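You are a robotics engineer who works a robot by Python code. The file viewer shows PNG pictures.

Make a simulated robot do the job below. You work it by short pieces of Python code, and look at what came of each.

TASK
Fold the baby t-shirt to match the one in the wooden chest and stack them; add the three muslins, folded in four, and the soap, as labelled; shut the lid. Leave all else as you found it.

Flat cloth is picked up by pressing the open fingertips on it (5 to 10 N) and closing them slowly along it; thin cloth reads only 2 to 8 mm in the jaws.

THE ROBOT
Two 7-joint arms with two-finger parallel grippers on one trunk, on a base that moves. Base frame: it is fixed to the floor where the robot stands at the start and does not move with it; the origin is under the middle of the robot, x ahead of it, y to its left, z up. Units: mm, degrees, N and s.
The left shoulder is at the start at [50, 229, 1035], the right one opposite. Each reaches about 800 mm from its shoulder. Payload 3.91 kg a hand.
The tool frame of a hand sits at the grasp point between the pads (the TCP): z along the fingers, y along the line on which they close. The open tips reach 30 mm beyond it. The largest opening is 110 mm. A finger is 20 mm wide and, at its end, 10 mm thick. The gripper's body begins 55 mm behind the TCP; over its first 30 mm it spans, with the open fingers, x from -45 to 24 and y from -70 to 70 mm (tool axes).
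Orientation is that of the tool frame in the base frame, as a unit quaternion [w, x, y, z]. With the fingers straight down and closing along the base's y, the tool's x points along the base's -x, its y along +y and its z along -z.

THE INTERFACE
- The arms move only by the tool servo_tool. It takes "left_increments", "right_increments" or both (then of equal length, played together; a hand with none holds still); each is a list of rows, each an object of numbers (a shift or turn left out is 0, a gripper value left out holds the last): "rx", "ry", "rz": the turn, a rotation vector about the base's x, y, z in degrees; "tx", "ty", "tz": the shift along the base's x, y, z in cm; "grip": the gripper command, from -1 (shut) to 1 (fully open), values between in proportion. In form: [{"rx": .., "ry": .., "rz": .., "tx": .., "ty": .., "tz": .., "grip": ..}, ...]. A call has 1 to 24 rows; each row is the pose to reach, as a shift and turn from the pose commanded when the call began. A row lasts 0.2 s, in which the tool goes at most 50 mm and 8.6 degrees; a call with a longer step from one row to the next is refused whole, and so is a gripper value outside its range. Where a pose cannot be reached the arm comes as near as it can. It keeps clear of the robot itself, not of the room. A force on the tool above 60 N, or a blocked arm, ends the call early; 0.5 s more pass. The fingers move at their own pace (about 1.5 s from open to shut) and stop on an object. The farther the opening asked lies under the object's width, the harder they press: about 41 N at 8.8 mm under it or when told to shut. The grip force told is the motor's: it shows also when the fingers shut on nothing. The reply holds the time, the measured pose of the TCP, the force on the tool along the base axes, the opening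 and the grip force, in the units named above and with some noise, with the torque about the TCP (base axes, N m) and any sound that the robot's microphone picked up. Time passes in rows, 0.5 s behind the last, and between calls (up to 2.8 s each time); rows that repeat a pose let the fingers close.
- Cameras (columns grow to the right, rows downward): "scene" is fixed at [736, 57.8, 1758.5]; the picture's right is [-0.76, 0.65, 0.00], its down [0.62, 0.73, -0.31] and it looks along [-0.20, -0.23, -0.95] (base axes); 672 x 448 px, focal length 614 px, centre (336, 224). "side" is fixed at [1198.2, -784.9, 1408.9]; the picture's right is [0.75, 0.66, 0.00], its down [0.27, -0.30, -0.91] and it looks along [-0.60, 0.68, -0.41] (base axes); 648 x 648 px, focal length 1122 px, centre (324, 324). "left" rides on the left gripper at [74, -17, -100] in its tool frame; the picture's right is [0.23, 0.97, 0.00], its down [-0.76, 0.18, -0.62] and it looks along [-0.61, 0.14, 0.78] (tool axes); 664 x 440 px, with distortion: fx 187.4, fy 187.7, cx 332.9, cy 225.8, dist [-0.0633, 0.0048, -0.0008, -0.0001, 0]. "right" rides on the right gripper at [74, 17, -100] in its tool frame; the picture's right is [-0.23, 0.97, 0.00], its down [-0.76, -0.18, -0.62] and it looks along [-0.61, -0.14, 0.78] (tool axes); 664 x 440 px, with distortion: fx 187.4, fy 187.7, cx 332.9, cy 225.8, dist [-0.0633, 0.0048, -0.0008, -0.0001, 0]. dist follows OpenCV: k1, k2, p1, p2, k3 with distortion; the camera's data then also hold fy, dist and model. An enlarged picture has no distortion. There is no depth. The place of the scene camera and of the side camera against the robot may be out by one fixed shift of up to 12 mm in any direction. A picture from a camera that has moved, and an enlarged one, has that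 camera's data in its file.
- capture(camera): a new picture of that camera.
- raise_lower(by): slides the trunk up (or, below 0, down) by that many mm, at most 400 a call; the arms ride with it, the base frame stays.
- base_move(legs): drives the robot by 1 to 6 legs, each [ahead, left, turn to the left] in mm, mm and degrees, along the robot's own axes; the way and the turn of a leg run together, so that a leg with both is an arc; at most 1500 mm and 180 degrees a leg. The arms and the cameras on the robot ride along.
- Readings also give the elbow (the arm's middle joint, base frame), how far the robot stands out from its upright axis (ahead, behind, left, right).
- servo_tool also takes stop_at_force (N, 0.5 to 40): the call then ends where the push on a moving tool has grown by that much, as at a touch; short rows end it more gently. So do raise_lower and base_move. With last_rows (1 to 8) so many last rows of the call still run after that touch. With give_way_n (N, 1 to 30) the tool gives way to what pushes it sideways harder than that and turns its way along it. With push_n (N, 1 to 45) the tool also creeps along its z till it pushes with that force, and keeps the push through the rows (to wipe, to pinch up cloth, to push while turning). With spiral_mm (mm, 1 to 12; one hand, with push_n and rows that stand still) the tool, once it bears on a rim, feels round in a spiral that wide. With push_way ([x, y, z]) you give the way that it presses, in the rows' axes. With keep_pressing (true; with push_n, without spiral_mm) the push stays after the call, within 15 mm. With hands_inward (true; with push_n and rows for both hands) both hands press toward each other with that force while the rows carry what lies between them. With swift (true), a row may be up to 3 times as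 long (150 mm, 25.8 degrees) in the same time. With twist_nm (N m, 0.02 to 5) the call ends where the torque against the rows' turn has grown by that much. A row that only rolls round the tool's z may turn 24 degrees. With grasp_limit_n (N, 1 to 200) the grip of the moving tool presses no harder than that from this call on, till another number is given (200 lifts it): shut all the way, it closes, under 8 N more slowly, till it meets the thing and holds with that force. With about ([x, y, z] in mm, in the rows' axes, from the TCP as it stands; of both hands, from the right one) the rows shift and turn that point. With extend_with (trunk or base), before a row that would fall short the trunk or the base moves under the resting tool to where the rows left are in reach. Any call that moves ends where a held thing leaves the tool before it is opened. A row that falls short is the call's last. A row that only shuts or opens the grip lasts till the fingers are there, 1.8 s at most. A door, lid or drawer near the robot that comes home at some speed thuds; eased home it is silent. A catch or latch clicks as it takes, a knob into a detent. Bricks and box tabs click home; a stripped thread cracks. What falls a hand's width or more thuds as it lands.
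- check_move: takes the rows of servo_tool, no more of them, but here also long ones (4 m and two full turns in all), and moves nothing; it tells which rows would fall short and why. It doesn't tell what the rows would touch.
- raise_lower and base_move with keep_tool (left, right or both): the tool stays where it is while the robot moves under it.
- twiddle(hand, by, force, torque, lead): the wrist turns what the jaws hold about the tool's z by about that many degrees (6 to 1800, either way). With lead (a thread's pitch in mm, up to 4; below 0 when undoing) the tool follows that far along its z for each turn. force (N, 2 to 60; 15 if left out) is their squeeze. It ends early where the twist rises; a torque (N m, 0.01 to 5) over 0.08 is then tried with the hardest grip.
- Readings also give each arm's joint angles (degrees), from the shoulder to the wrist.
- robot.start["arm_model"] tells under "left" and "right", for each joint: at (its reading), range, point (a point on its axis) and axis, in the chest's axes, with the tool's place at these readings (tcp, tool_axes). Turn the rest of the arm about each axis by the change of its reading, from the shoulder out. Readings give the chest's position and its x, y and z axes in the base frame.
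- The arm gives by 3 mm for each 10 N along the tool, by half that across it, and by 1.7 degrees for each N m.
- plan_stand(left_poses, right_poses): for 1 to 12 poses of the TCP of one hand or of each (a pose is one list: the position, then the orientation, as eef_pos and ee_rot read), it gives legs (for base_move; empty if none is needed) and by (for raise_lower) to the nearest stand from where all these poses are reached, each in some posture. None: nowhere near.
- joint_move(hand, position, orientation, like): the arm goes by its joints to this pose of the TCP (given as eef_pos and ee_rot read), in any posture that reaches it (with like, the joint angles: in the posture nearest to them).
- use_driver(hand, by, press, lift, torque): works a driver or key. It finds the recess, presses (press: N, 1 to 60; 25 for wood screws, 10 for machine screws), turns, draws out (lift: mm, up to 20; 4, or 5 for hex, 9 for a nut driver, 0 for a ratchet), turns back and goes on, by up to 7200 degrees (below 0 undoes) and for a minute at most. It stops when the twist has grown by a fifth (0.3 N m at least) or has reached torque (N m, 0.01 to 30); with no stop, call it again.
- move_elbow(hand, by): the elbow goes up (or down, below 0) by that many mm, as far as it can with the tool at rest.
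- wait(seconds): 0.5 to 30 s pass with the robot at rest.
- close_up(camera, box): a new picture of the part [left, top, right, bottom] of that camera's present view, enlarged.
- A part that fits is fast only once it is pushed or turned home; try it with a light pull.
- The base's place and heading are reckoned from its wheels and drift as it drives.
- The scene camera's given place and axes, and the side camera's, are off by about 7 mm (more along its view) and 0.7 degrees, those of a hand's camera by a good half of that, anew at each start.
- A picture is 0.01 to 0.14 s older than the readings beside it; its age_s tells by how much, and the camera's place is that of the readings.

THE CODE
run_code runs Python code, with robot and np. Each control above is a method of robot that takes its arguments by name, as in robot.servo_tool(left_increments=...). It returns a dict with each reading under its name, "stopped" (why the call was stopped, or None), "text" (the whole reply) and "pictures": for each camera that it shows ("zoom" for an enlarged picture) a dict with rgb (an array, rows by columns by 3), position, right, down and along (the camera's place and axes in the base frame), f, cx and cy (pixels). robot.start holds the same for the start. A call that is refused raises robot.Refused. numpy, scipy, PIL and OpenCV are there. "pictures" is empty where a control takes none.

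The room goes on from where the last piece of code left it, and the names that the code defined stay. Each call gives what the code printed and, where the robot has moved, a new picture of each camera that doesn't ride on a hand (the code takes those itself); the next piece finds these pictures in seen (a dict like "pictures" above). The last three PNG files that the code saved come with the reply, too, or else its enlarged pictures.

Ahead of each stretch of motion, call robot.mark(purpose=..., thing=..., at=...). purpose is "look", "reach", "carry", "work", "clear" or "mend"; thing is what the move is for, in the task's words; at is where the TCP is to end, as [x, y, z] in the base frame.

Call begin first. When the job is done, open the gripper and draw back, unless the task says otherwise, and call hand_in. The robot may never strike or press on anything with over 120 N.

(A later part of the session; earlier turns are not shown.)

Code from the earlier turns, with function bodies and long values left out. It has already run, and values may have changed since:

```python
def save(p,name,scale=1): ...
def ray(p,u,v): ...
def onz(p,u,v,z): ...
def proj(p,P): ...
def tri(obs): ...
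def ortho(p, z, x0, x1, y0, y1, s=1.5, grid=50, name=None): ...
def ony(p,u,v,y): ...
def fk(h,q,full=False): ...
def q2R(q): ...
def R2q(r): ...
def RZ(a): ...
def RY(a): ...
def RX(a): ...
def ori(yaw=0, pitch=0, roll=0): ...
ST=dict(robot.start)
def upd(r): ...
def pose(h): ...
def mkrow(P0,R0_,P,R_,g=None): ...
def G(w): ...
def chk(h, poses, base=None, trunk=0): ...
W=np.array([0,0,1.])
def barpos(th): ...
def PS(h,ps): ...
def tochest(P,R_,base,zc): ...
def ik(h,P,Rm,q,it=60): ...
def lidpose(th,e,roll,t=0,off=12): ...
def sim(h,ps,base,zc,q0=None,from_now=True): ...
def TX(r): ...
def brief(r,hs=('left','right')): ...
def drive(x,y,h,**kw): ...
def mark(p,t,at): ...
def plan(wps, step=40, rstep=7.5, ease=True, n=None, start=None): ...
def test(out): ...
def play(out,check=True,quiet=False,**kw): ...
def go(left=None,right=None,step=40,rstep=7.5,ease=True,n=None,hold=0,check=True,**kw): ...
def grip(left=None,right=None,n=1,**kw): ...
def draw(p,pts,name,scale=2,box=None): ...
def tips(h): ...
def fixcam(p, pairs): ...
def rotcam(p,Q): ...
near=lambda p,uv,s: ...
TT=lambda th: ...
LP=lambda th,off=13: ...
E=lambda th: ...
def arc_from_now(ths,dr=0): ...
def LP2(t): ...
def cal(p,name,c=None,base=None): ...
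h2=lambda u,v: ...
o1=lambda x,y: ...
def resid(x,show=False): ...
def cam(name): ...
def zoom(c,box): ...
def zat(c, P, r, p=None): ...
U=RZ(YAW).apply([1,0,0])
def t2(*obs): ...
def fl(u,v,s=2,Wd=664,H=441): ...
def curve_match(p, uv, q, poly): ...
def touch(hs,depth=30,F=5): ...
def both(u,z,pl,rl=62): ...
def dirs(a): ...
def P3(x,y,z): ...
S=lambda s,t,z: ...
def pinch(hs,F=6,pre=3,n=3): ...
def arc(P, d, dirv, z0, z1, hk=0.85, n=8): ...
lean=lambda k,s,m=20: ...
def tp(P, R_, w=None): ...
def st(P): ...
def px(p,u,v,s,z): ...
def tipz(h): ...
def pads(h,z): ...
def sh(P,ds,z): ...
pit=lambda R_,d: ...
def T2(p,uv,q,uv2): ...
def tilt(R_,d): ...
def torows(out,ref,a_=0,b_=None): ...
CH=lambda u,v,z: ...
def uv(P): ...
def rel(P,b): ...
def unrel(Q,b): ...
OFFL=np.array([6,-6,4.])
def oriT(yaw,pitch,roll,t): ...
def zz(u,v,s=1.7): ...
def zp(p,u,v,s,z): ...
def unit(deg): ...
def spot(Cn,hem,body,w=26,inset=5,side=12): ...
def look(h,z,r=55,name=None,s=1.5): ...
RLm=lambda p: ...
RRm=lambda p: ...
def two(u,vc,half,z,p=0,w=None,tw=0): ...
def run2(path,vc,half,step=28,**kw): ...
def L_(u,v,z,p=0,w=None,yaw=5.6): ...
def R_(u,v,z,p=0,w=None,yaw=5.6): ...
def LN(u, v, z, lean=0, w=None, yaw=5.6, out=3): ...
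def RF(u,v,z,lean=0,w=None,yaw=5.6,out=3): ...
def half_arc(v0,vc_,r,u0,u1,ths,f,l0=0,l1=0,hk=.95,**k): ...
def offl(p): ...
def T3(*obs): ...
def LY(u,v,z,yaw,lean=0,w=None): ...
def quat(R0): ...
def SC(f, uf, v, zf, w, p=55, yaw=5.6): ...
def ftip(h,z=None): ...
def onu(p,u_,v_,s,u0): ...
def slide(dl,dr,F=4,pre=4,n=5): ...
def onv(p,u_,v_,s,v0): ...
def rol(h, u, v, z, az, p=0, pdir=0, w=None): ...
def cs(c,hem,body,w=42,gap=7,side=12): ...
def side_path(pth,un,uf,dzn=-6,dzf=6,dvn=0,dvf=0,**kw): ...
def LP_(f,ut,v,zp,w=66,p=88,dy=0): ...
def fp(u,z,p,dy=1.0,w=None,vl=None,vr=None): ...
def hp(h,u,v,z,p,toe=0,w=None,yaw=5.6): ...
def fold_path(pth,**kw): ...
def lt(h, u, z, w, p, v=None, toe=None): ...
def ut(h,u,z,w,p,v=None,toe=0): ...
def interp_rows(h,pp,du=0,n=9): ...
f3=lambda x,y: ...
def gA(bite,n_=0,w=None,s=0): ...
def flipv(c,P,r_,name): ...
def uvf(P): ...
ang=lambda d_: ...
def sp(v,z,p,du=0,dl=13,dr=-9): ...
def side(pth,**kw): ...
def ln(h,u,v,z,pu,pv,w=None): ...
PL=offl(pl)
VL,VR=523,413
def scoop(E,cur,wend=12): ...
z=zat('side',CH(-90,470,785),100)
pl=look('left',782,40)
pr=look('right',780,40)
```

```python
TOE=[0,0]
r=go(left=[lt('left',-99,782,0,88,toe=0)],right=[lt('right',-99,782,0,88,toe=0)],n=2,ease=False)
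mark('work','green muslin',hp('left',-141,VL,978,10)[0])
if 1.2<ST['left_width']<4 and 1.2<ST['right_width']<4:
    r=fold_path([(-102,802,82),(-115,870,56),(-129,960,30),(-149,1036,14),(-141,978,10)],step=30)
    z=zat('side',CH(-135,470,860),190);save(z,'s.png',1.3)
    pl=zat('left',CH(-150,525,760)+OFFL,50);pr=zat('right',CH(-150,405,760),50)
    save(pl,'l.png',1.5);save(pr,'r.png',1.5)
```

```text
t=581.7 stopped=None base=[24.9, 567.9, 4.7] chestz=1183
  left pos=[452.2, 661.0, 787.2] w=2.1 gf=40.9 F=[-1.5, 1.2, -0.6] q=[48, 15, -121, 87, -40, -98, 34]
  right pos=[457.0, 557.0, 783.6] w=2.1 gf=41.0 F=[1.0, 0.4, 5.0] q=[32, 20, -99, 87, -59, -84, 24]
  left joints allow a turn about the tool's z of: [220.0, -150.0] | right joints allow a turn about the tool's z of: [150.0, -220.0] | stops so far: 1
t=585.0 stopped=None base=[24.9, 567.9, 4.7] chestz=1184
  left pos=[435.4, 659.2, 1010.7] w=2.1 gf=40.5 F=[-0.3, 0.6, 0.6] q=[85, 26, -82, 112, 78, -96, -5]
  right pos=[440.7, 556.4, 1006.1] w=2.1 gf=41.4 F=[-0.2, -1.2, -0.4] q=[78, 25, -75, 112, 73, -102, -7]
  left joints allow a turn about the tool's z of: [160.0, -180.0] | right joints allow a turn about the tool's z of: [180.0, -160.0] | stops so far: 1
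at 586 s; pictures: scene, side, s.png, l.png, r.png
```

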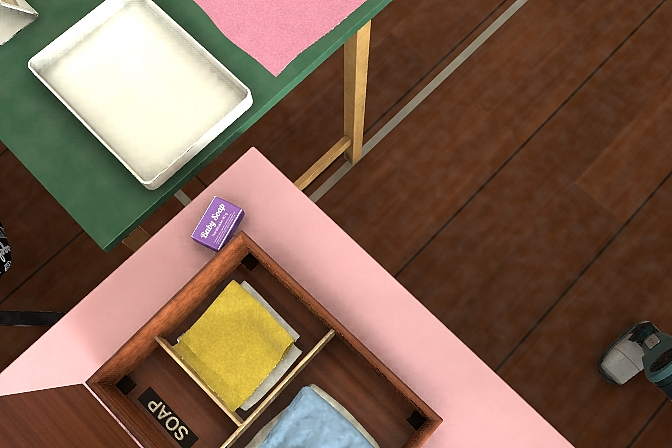

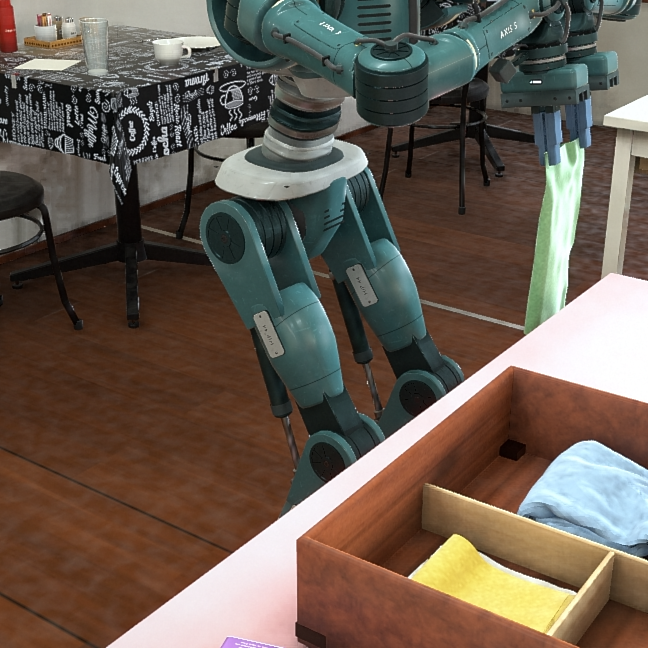

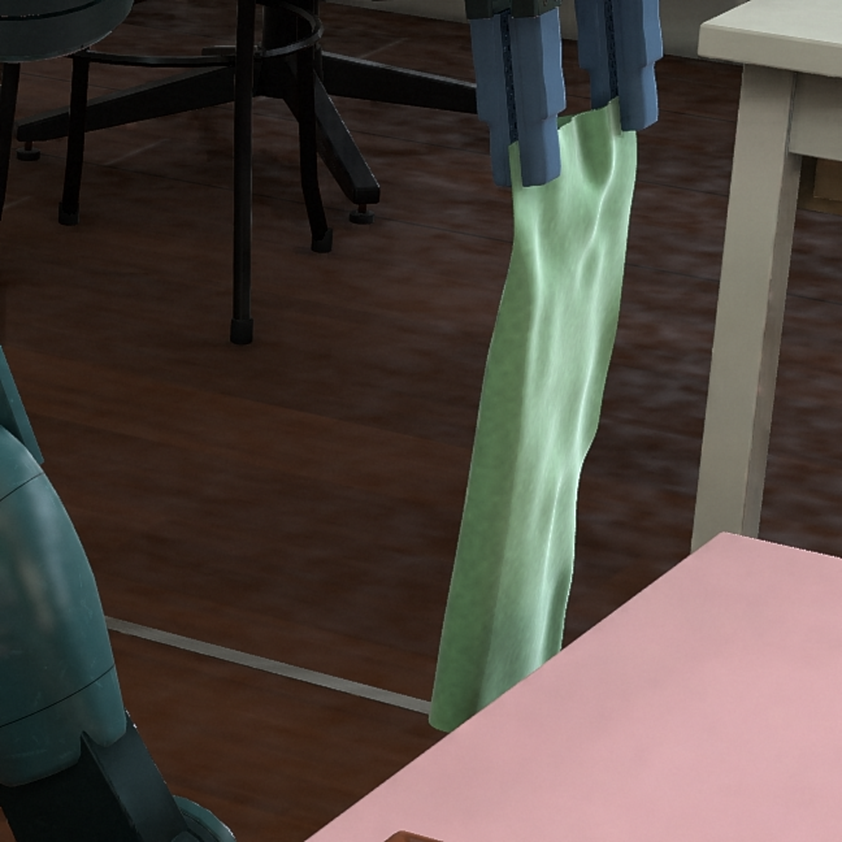

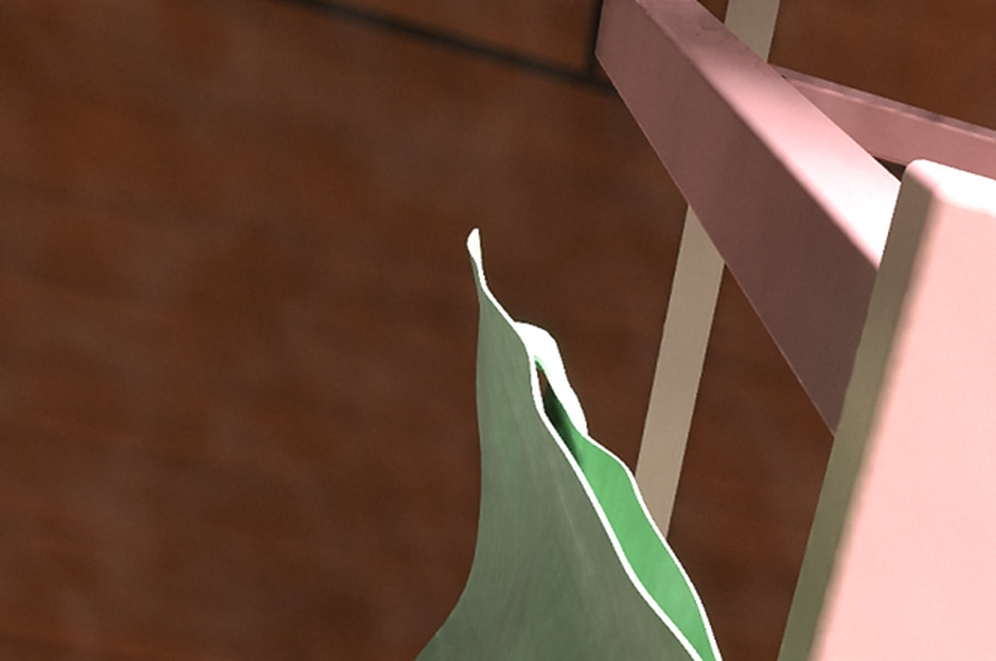

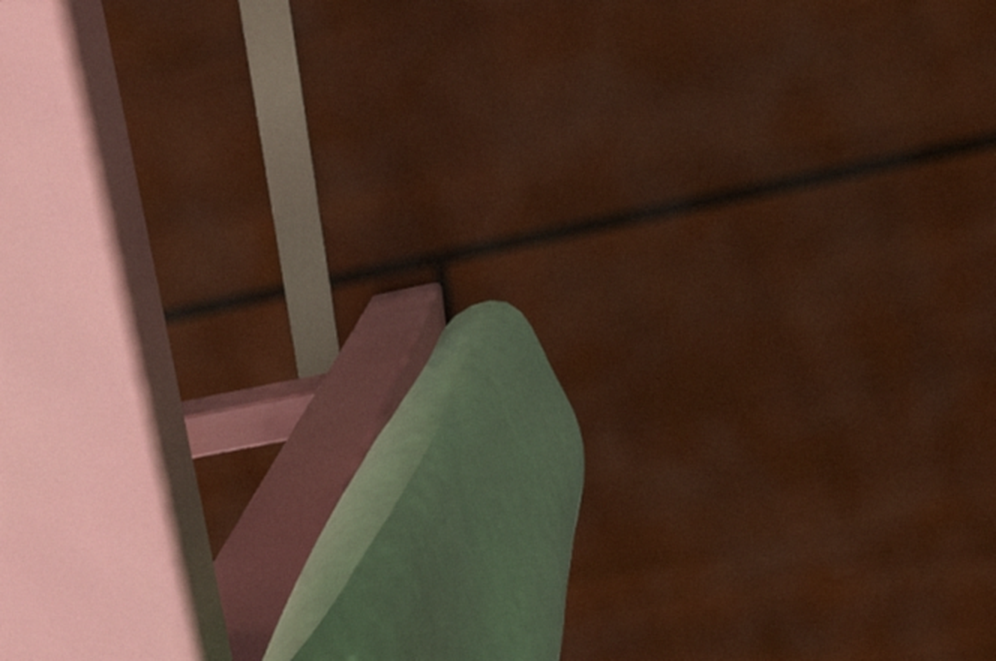

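```python
print(onv(z,516,185,1.3,413),onv(z,440,728,1.3,413))
mark('work','green muslin',hp('left',100,VL,888,24)[0])
r=fold_path([(-86,968,6),(-16,946,6),(49,918,10),(82,897,17),(100,888,24)],step=28)
z=zat('side',CH(-30,470,800),130);save(z,'s.png')
pl=cam('left');pr=zat('right',CH(-30,440,780),110)
save(pl,'l.png',1.5);save(pr,'r.png',1.5)
```

```text
(-158, 413, 981) (-174, 413, 720)
t=589.1 stopped=None base=[24.9, 567.9, 4.7] chestz=1183
  left pos=[668.5, 681.7, 920.1] w=2.1 gf=40.7 F=[-0.4, 0.5, -0.3] q=[79, 9, -88, 55, 63, -69, -38]
  right pos=[673.2, 578.0, 916.1] w=2.1 gf=41.2 F=[-0.3, -1.1, 0.3] q=[76, 9, -82, 56, 57, -71, -40]
  left joints allow a turn about the tool's z of: [130.0, -250.0] | right joints allow a turn about the tool's z of: [250.0, -130.0] | stops so far: 1
at 589 s; pictures: scene, side, s.png, l.png, r.png
```

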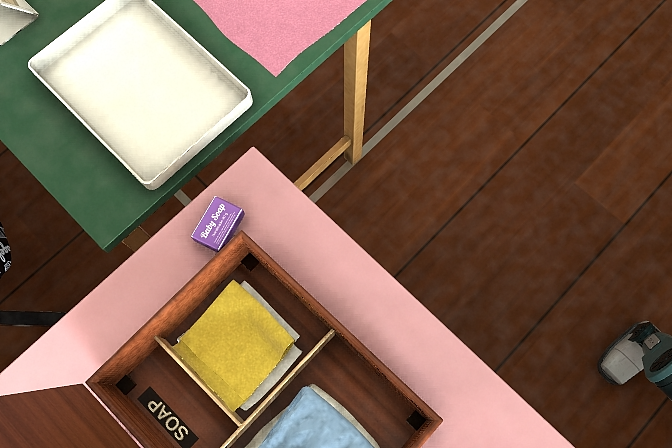

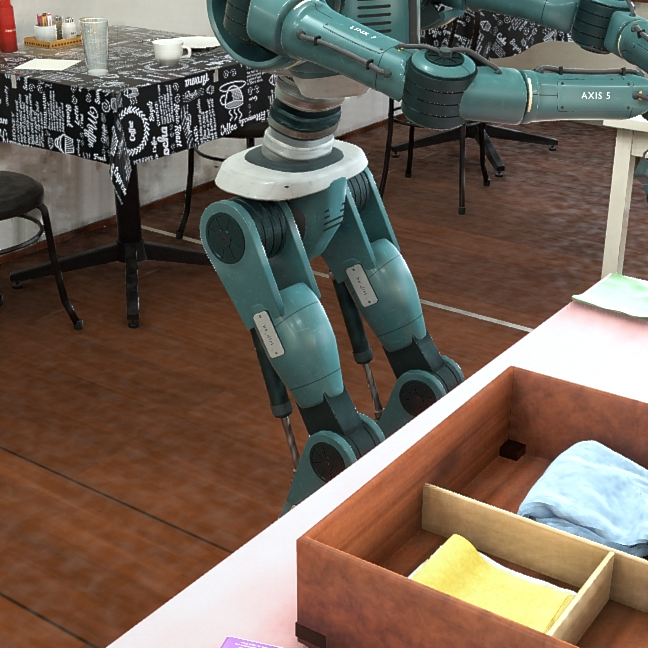

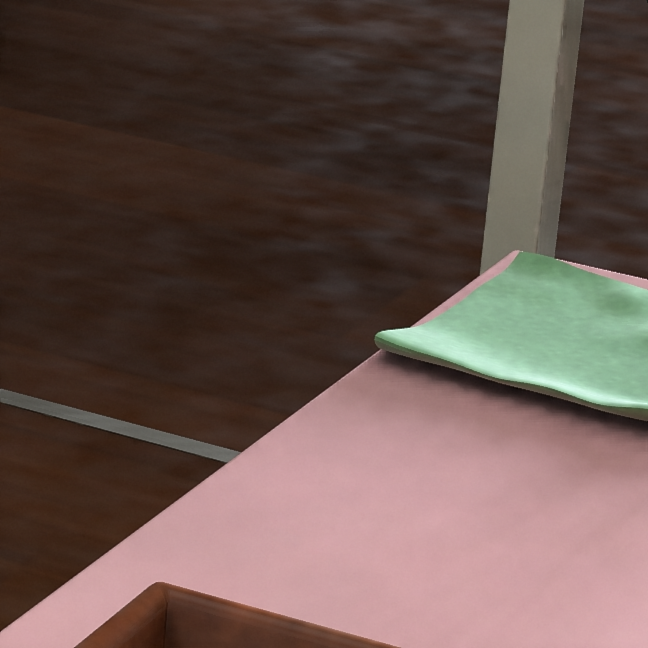

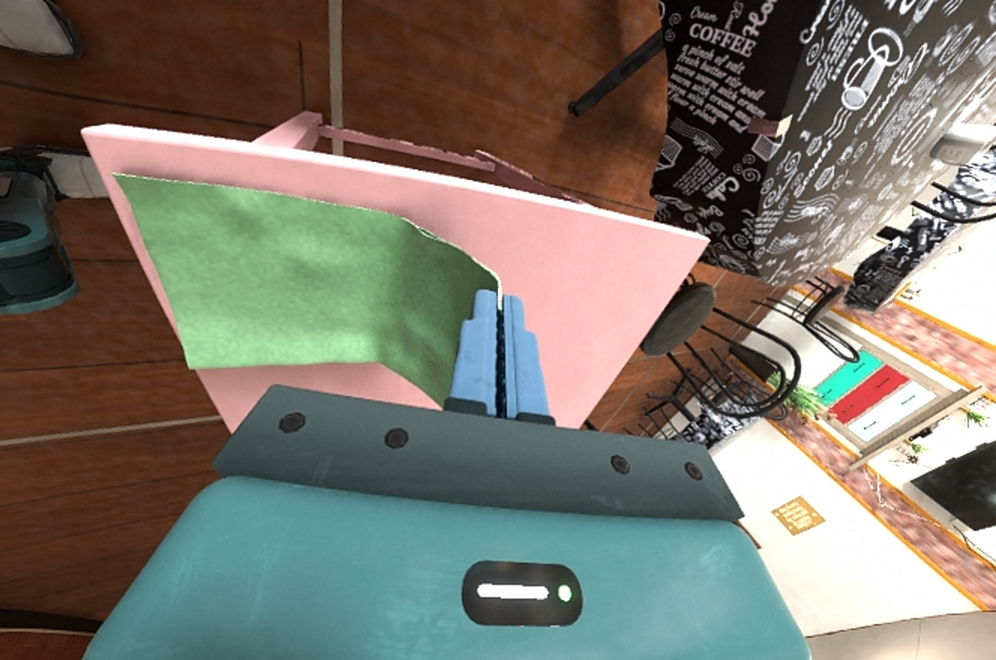

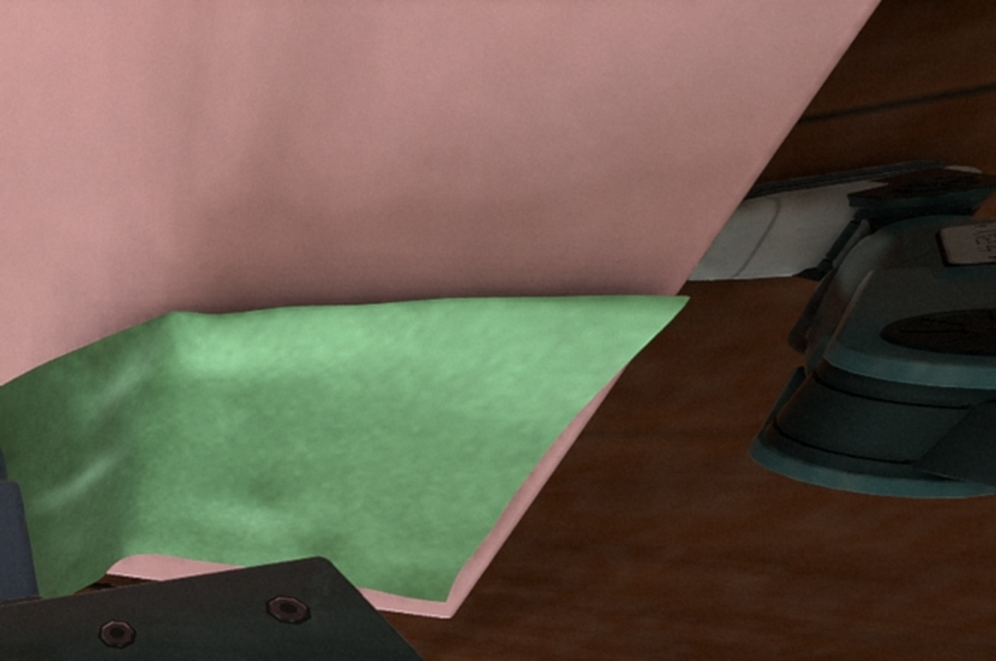

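```python
PL=offl(pl)
for q,zz_ in [((113,174),786),((188,368),792),((150,265),783),((81,131),780),((400,215),783),((378,363),790),((260,190),782),((215,405),780)]: print('L',uv(px(PL,*q,1.5,zz_)))
for q,zz_ in [((689,296),792),((560,435),783),((448,601),786),((453,617),780),((760,180),780),((175,312),788),((140,555),782)]: print('R',uv(px(pr,*q,1.5,zz_)))
print(T3((PL,188,368,1.5),(pr,689,296,1.5)),T3((PL,113,174,1.5),(pr,448,601,1.5)),T3((PL,82,133,1.5),(pr,453,617,1.5)))
```

```text
L (-77, 548, 786)
L (-86, 420, 792)
L (-82, 497, 783)
L (-85, 566, 780)
L (66, 536, 783)
L (48, 402, 790)
L (-14, 544, 782)
L (-91, 363, 780)
R (-87, 413, 792)
R (-84, 461, 783)
R (-81, 548, 786)
R (-89, 564, 780)
R (-93, 389, 780)
R (47, 401, 788)
R (60, 540, 782)
((np.float64(-89.9), np.float64(414.6), np.float64(786.7)), [0.4, 0.4]) ((np.float64(-79.5), np.float64(548.0), np.float64(785.1)), [1.3, 1.3]) ((np.float64(-87.7), np.float64(564.5), np.float64(779.0)), [1.5, 1.5])
at 589 s; pictures: none, as the robot has not moved
```

```python
def fp2(pth,**kw):
    # u,z,p,dv,turn
    return go(left=[hp('left',u+t*0.96,VL+dv,z_,p,0,None,5.6-t) for u,z_,p,dv,t in pth],right=[hp('right',u-t*0.96,VR+dv,z_,p,0,None,5.6-t) for u,z_,p,dv,t in pth],**kw)
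mark('work','green muslin',hp('left',-60,VL+12,798,60)[0])
r=fp2([(62,888,24,0,1),(20,884,28,3,2),(-18,864,35,7,3),(-46,833,45,10,4),(-56,808,54,12,4)],step=24)
z=zat('side',CH(-30,470,800),110);save(z,'s.png')
pl=zat('left',CH(-30,530,785)+OFFL,90);pr=zat('right',CH(-30,425,785),90)
save(pl,'l.png',1.5);save(pr,'r.png',1.5)
```

```text
t=591.6 stopped=None base=[24.9, 567.9, 4.7] chestz=1183
  left pos=[503.7, 679.9, 829.0] w=2.1 gf=41.0 F=[-0.9, 0.4, -0.3] q=[63, 28, -106, 105, 1, -74, 12]
  right pos=[500.2, 576.1, 825.2] w=2.1 gf=41.0 F=[0.2, -0.6, 1.6] q=[58, 19, -102, 101, 1, -84, 14]
  left joints allow a turn about the tool's z of: [220.0, -150.0] | right joints allow a turn about the tool's z of: [210.0, -230.0] | stops so far: 1
at 592 s; pictures: scene, side, s.png, l.png, r.png
```

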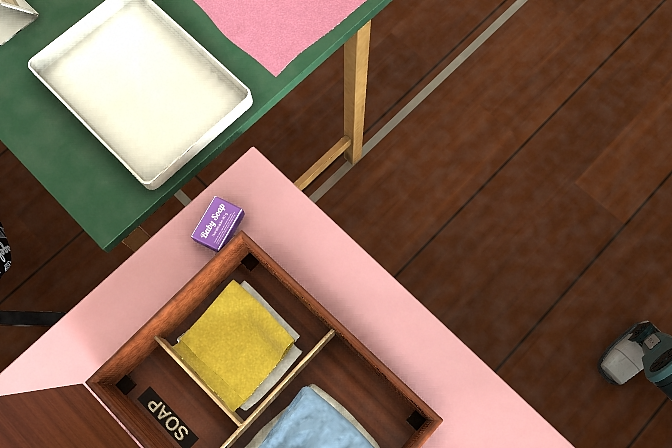

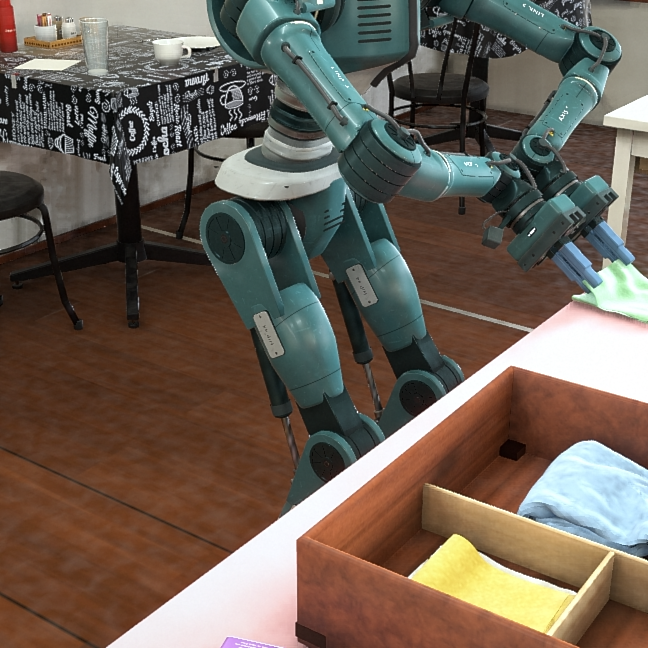

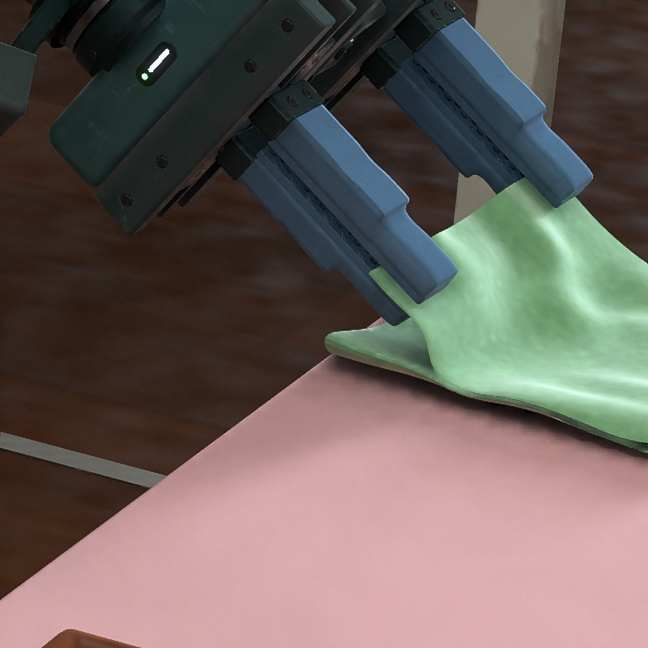

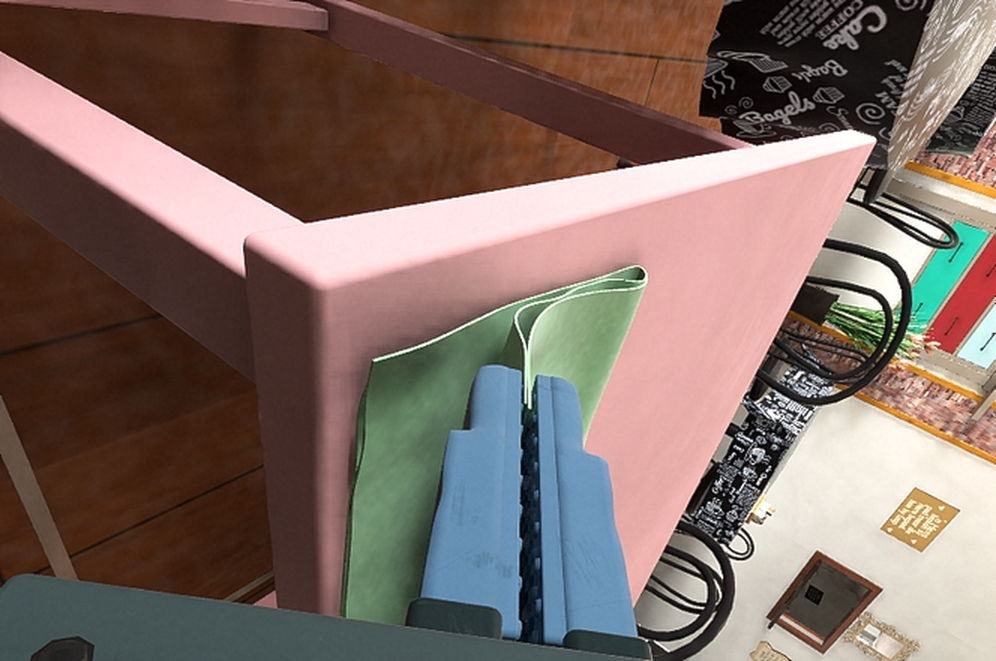

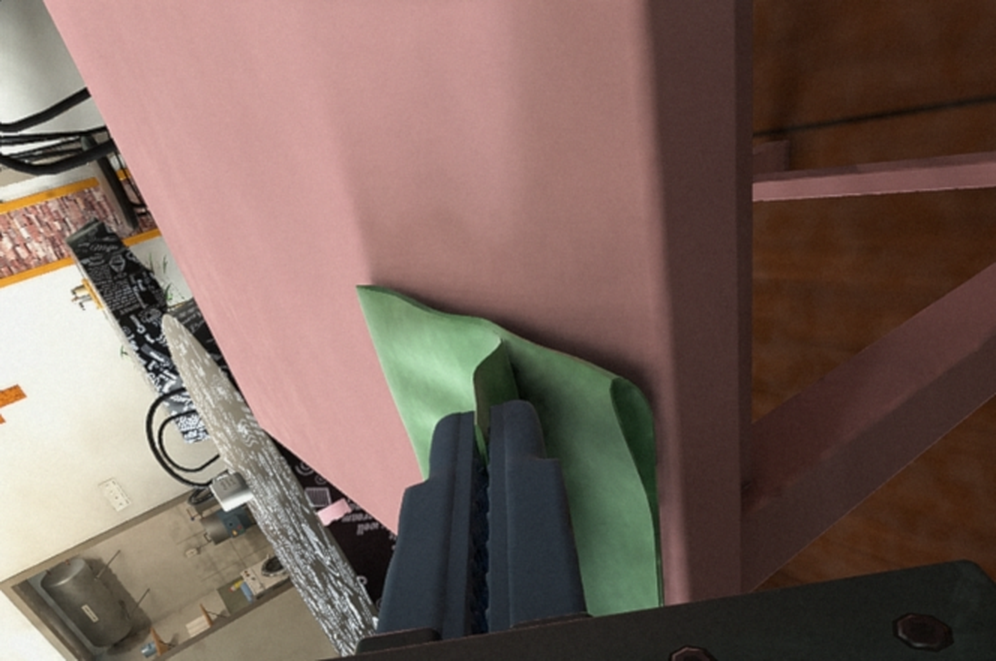

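```python
PL=offl(pl)
print('L hem',uv(px(PL,373,361,1.5,785)),'crease',uv(px(PL,642,267,1.5,782)),'edge',uv(px(PL,322,290,1.5,780)))
for v0 in (545,548):
    print(v0,[onv(PL,a,b,1.5,v0) for a,b in [(373,361),(527,403),(527,370),(525,345),(522,322),(535,303),(570,290)]])
print('R hem',uv(px(pr,630,381,1.5,787)),'crease',uv(px(pr,365,286,1.5,783)),'edge',uv(px(pr,660,200,1.5,780)))
for v0 in (410,414):
    print(v0,[onv(pr,a,b,1.5,v0) for a,b in [(630,381),(483,455),(475,410),(476,372),(500,342),(485,322),(450,313)]])
print(uv(tipz('left')-OFFL-30*W),uv(tipz('right')-30*W))
```

```text
L hem (-80, 550, 785) crease (56, 538, 782) edge (-88, 565, 780)
545 [(-75, 545, 780), (-60, 545, 812), (-49, 545, 804), (-40, 545, 796), (-31, 545, 789), (-19, 545, 784), (-2, 545, 785)]
548 [(-78, 548, 783), (-64, 548, 814), (-53, 548, 806), (-45, 548, 799), (-36, 548, 792), (-24, 548, 787), (-8, 548, 788)]
R hem (-88, 416, 787) crease (49, 401, 783) edge (-95, 384, 780)
410 [(-98, 410, 796), (-95, 410, 829), (-76, 410, 818), (-58, 410, 806), (-47, 410, 791), (-26, 410, 781), (-1, 410, 778)]
414 [(-91, 414, 790), (-87, 414, 825), (-67, 414, 814), (-47, 414, 800), (-35, 414, 784), (-13, 414, 773), (14, 414, 770)]
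(-52, 535, 807) (-60, 426, 808)
at 592 s; pictures: none, as the robot has not moved
```

```python
VL,VR=536,426
def lt2(h,u,z_,w,p,yaw=1.6):
    n=np.array([np.cos(np.radians(p)),np.sin(np.radians(p))])
    return hp(h,u+w/2*n[0],VL if h=='left' else VR,z_+w/2*n[1],p,0,w,yaw)
r=go(left=[hp('left',-61,VL,797,60,0,None,1.6)],right=[hp('right',-65,VR,799,60,0,None,1.6)],step=10)
mark('clear','green muslin',lt2('left',-106,790,60,55)[0])
r=go(left=[lt2('left',-62,797,12,60)],right=[lt2('right',-66,799,12,60)],n=2,ease=False)
pp=[(-76,801,14,58,2.5),(-94,805,24,56,4),(-108,790,60,55,5.6)]
r=go(left=[lt2('left',*q) for q in pp],right=[lt2('right',q[0]-2,*q[1:]) for q in pp],step=14)
z=zat('side',CH(-30,470,800),110);save(z,'s.png')
pl=zat('left',CH(-40,530,785)+OFFL,85);pr=zat('right',CH(-40,425,785),85)
save(pl,'l.png',1.5);save(pr,'r.png',1.5)
```

```text
t=592.7 stopped=None base=[24.9, 567.9, 4.7] chestz=1183
  left pos=[492.8, 679.8, 816.4] w=2.1 gf=40.7 F=[-1.2, 0.7, -0.1] q=[59, 27, -108, 104, -10, -76, 17]
  right pos=[493.4, 575.9, 814.4] w=2.1 gf=40.9 F=[0.6, -0.4, 2.0] q=[56, 18, -106, 100, -8, -86, 18]
  left joints allow a turn about the tool's z of: [170.0, -150.0] | right joints allow a turn about the tool's z of: [200.0, -230.0] | stops so far: 1
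t=593.4 stopped=None base=[24.9, 567.9, 4.7] chestz=1183
  left pos=[495.6, 679.4, 821.1] w=12.2 gf=0.1 F=[-0.8, 0.9, -0.4] q=[60, 27, -108, 105, -10, -76, 16]
  right pos=[496.4, 576.3, 819.3] w=12.2 gf=0.1 F=[0.4, -0.5, 1.9] q=[56, 18, -105, 100, -8, -86, 17]
  left joints allow a turn about the tool's z of: [170.0, -150.0] | right joints allow a turn about the tool's z of: [200.0, -230.0] | stops so far: 1
t=594.7 stopped=None base=[24.9, 567.9, 4.7] chestz=1182
  left pos=[464.3, 676.6, 836.3] w=60.1 gf=0.1 F=[-1.2, 0.4, -0.3] q=[60, 27, -106, 112, -2, -85, 15]
  right pos=[467.1, 571.5, 832.1] w=60.1 gf=0.0 F=[0.4, -0.5, 1.8] q=[58, 22, -105, 109, -3, -87, 14]
  left joints allow a turn about the tool's z of: [230.0, -220.0] | right joints allow a turn about the tool's z of: [210.0, -230.0] | stops so far: 1
at 595 s; pictures: scene, side, s.png, l.png, r.png
```

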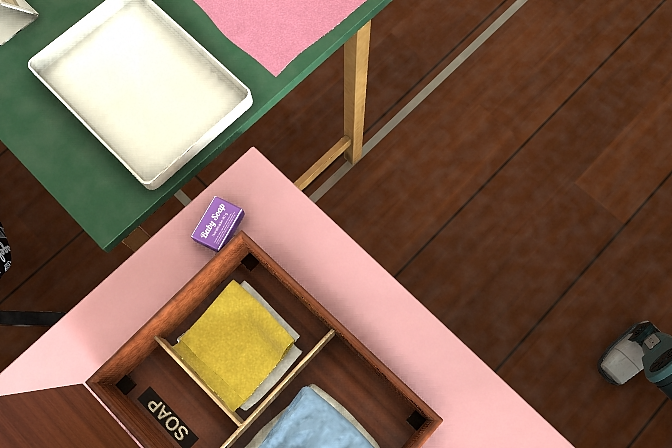

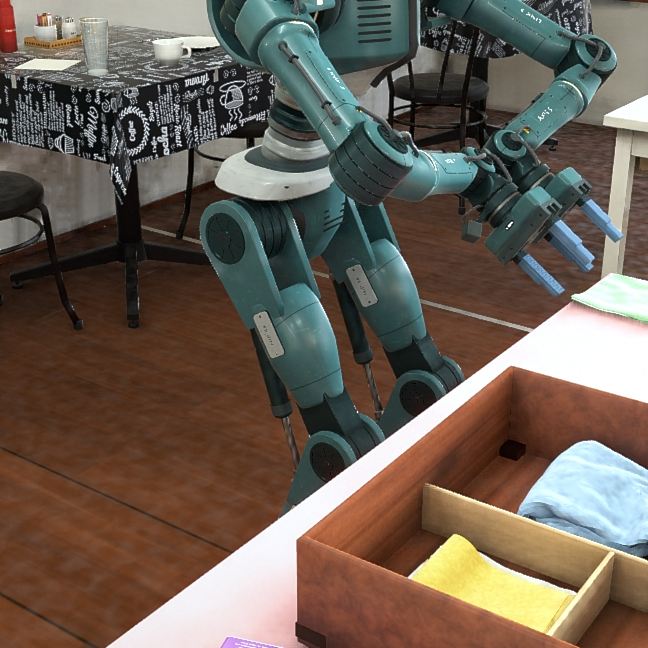

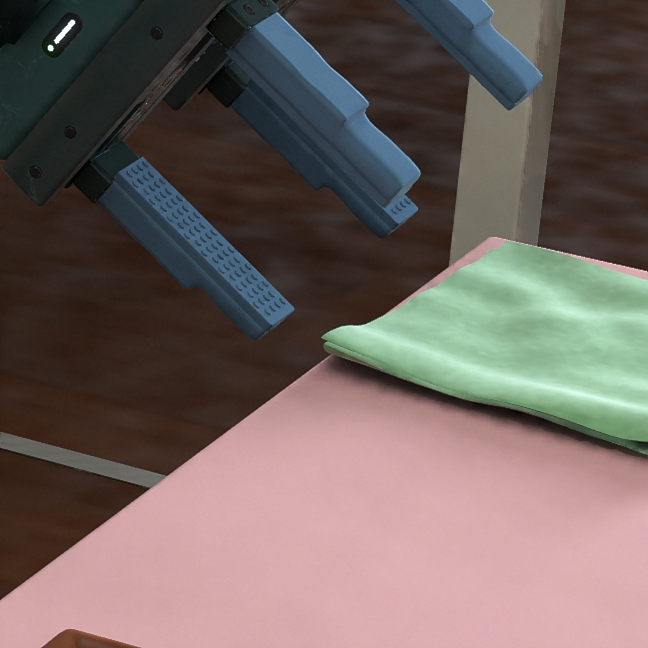

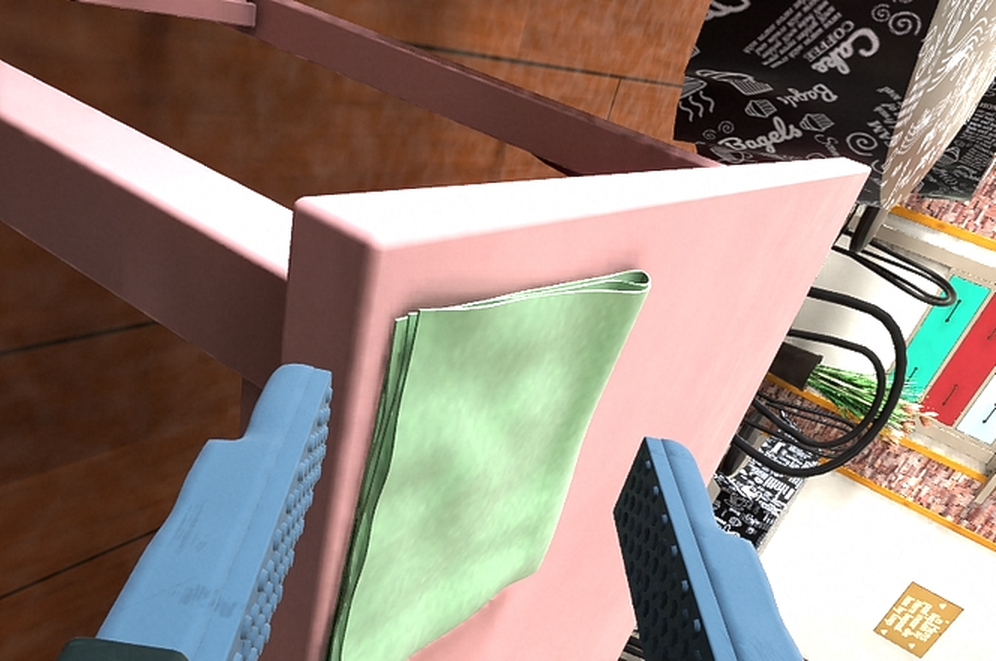

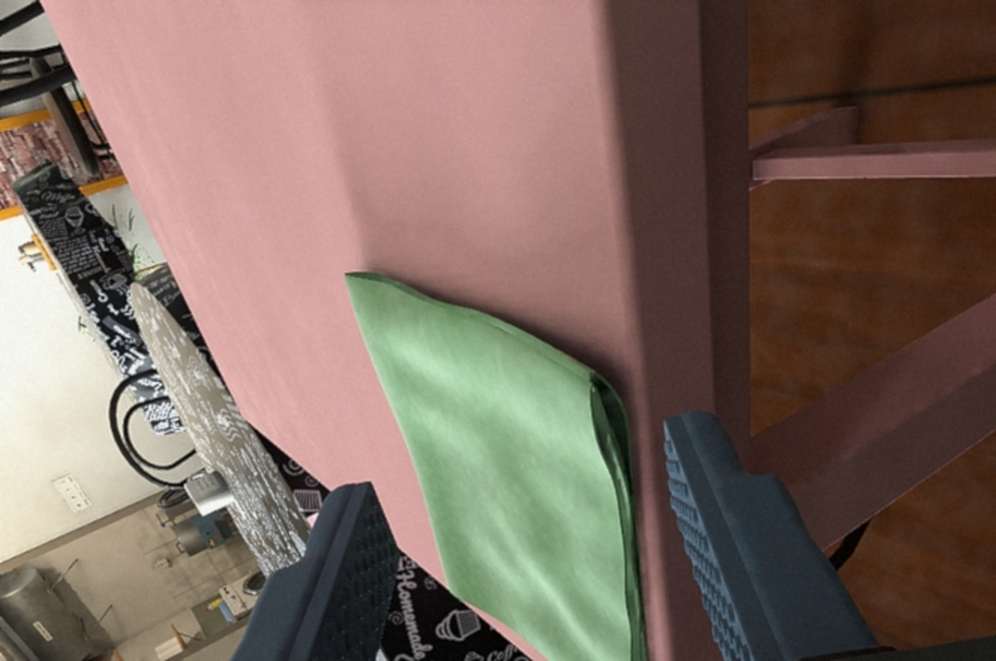

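```python
VL,VR=535,426
mark('work','green muslin',ut('left',-83,782,80,55)[0])
r=go(left=[ut('left',-62,820,80,55),ut('left',-49,798,80,55),ut('left',-45,783,80,55)],right=[ut('right',-66,821,80,55),ut('right',-56,799,80,55),ut('right',-52,784.5,80,55)],step=16)
r=slide(-38*U,-33*U,F=5,pre=3,n=5)
print([uv(q-OFFL) for q in ftip('left')],[uv(q) for q in ftip('right')])
z=zat('side',CH(-90,480,785),100);save(z,'s.png')
pl=zat('left',CH(-95,530,778)+OFFL,60);pr=zat('right',CH(-95,425,778),60)
save(pl,'l.png',1.5);save(pr,'r.png',1.5)
```

```text
t=596.2 stopped=None base=[24.9, 567.9, 4.7] chestz=1184
  left pos=[488.3, 675.3, 771.3] w=80.2 gf=0.2 F=[-0.9, 0.5, 0.8] q=[55, 23, -108, 97, -7, -75, 19]
  right pos=[485.5, 573.4, 768.3] w=80.0 gf=0.1 F=[0.3, -0.5, 2.0] q=[54, 19, -108, 95, -7, -77, 18]
  left joints allow a turn about the tool's z of: [220.0, -210.0] | right joints allow a turn about the tool's z of: [150.0, -170.0] | stops so far: 1
t=598.2 stopped=None base=[24.9, 567.9, 4.7] chestz=1184
  left pos=[450.4, 671.6, 769.7] w=80.6 gf=2.3 F=[0.6, 0.8, 4.5] q=[52, 24, -109, 102, -11, -81, 20]
  right pos=[453.2, 570.3, 767.4] w=80.6 gf=2.1 F=[1.4, -0.5, 6.3] q=[51, 20, -109, 100, -10, -82, 19]
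  left joints allow a turn about the tool's z of: [220.0, -200.0] | right joints allow a turn about the tool's z of: [170.0, -230.0] | stops so far: 1
[(-83, 544, 782), (-83, 524, 782)] [(-84, 416, 783), (-84, 436, 783)]
at 598 s; pictures: scene, side, s.png, l.png, r.png
```

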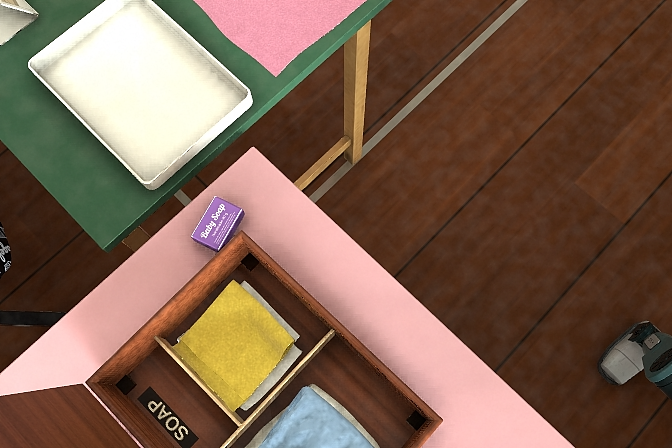

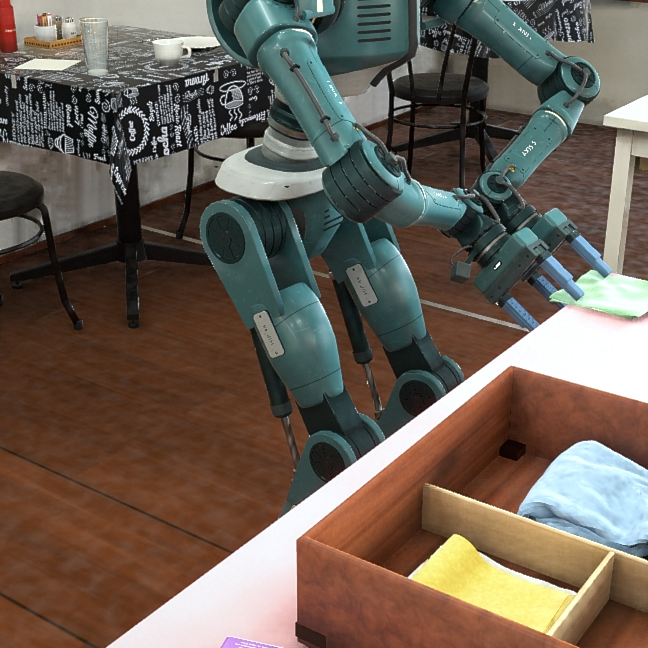

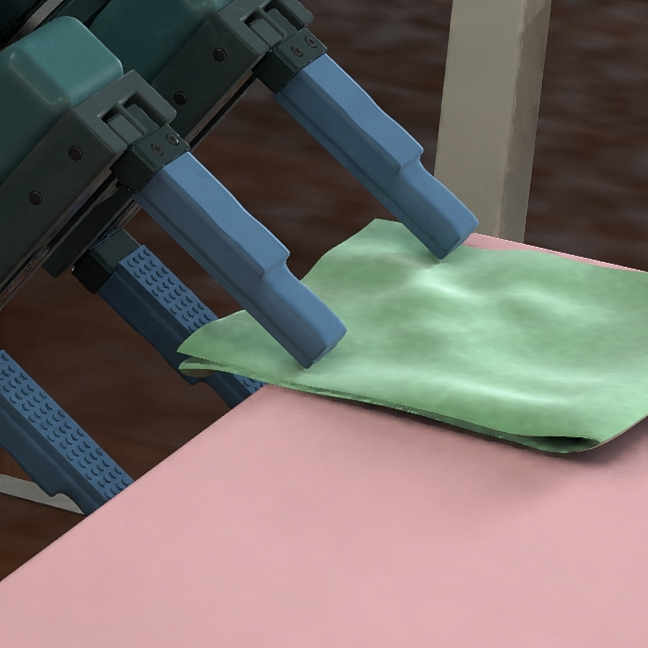

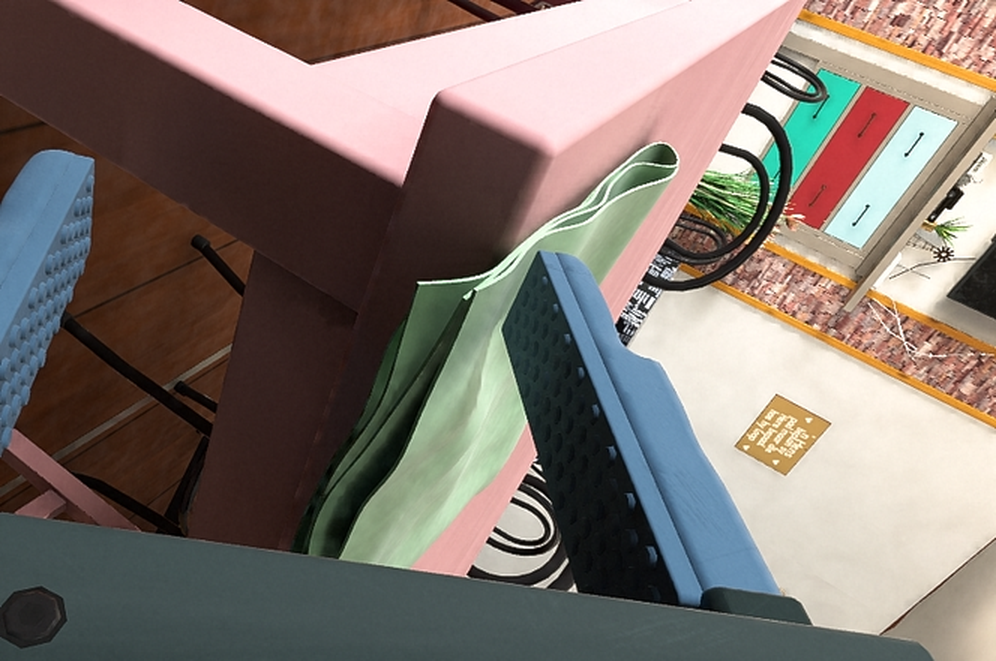

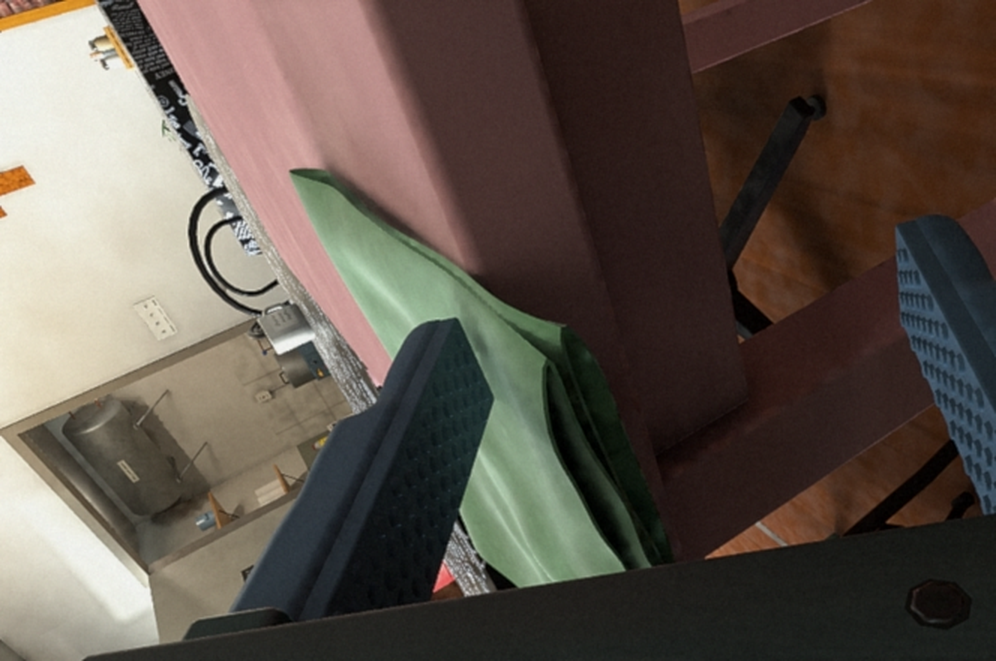

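```python
VL,VR=533,426
mark('reach','green muslin',lt('left',-99,780,0,88,toe=0)[0])
r=scoop(-93,(-130,718,80,55),14)
z=zat('side',CH(-90,480,785),100);save(z,'s.png')
pl=look('left',782,40);pr=look('right',780,40)
```

```text
t=601.5 stopped=None base=[24.9, 567.9, 4.7] chestz=1184
  left pos=[451.4, 671.6, 788.7] w=14.1 gf=0.0 F=[-1.3, 0.8, -0.5] q=[46, 18, -117, 89, -44, -95, 32]
  right pos=[456.4, 569.4, 786.3] w=14.3 gf=1.2 F=[0.9, 0.5, 3.1] q=[46, 14, -118, 86, -42, -96, 32]
  left joints allow a turn about the tool's z of: [220.0, -150.0] | right joints allow a turn about the tool's z of: [150.0, -220.0] | stops so far: 1
at 602 s; pictures: scene, side, s.png, l.png, r.png
```

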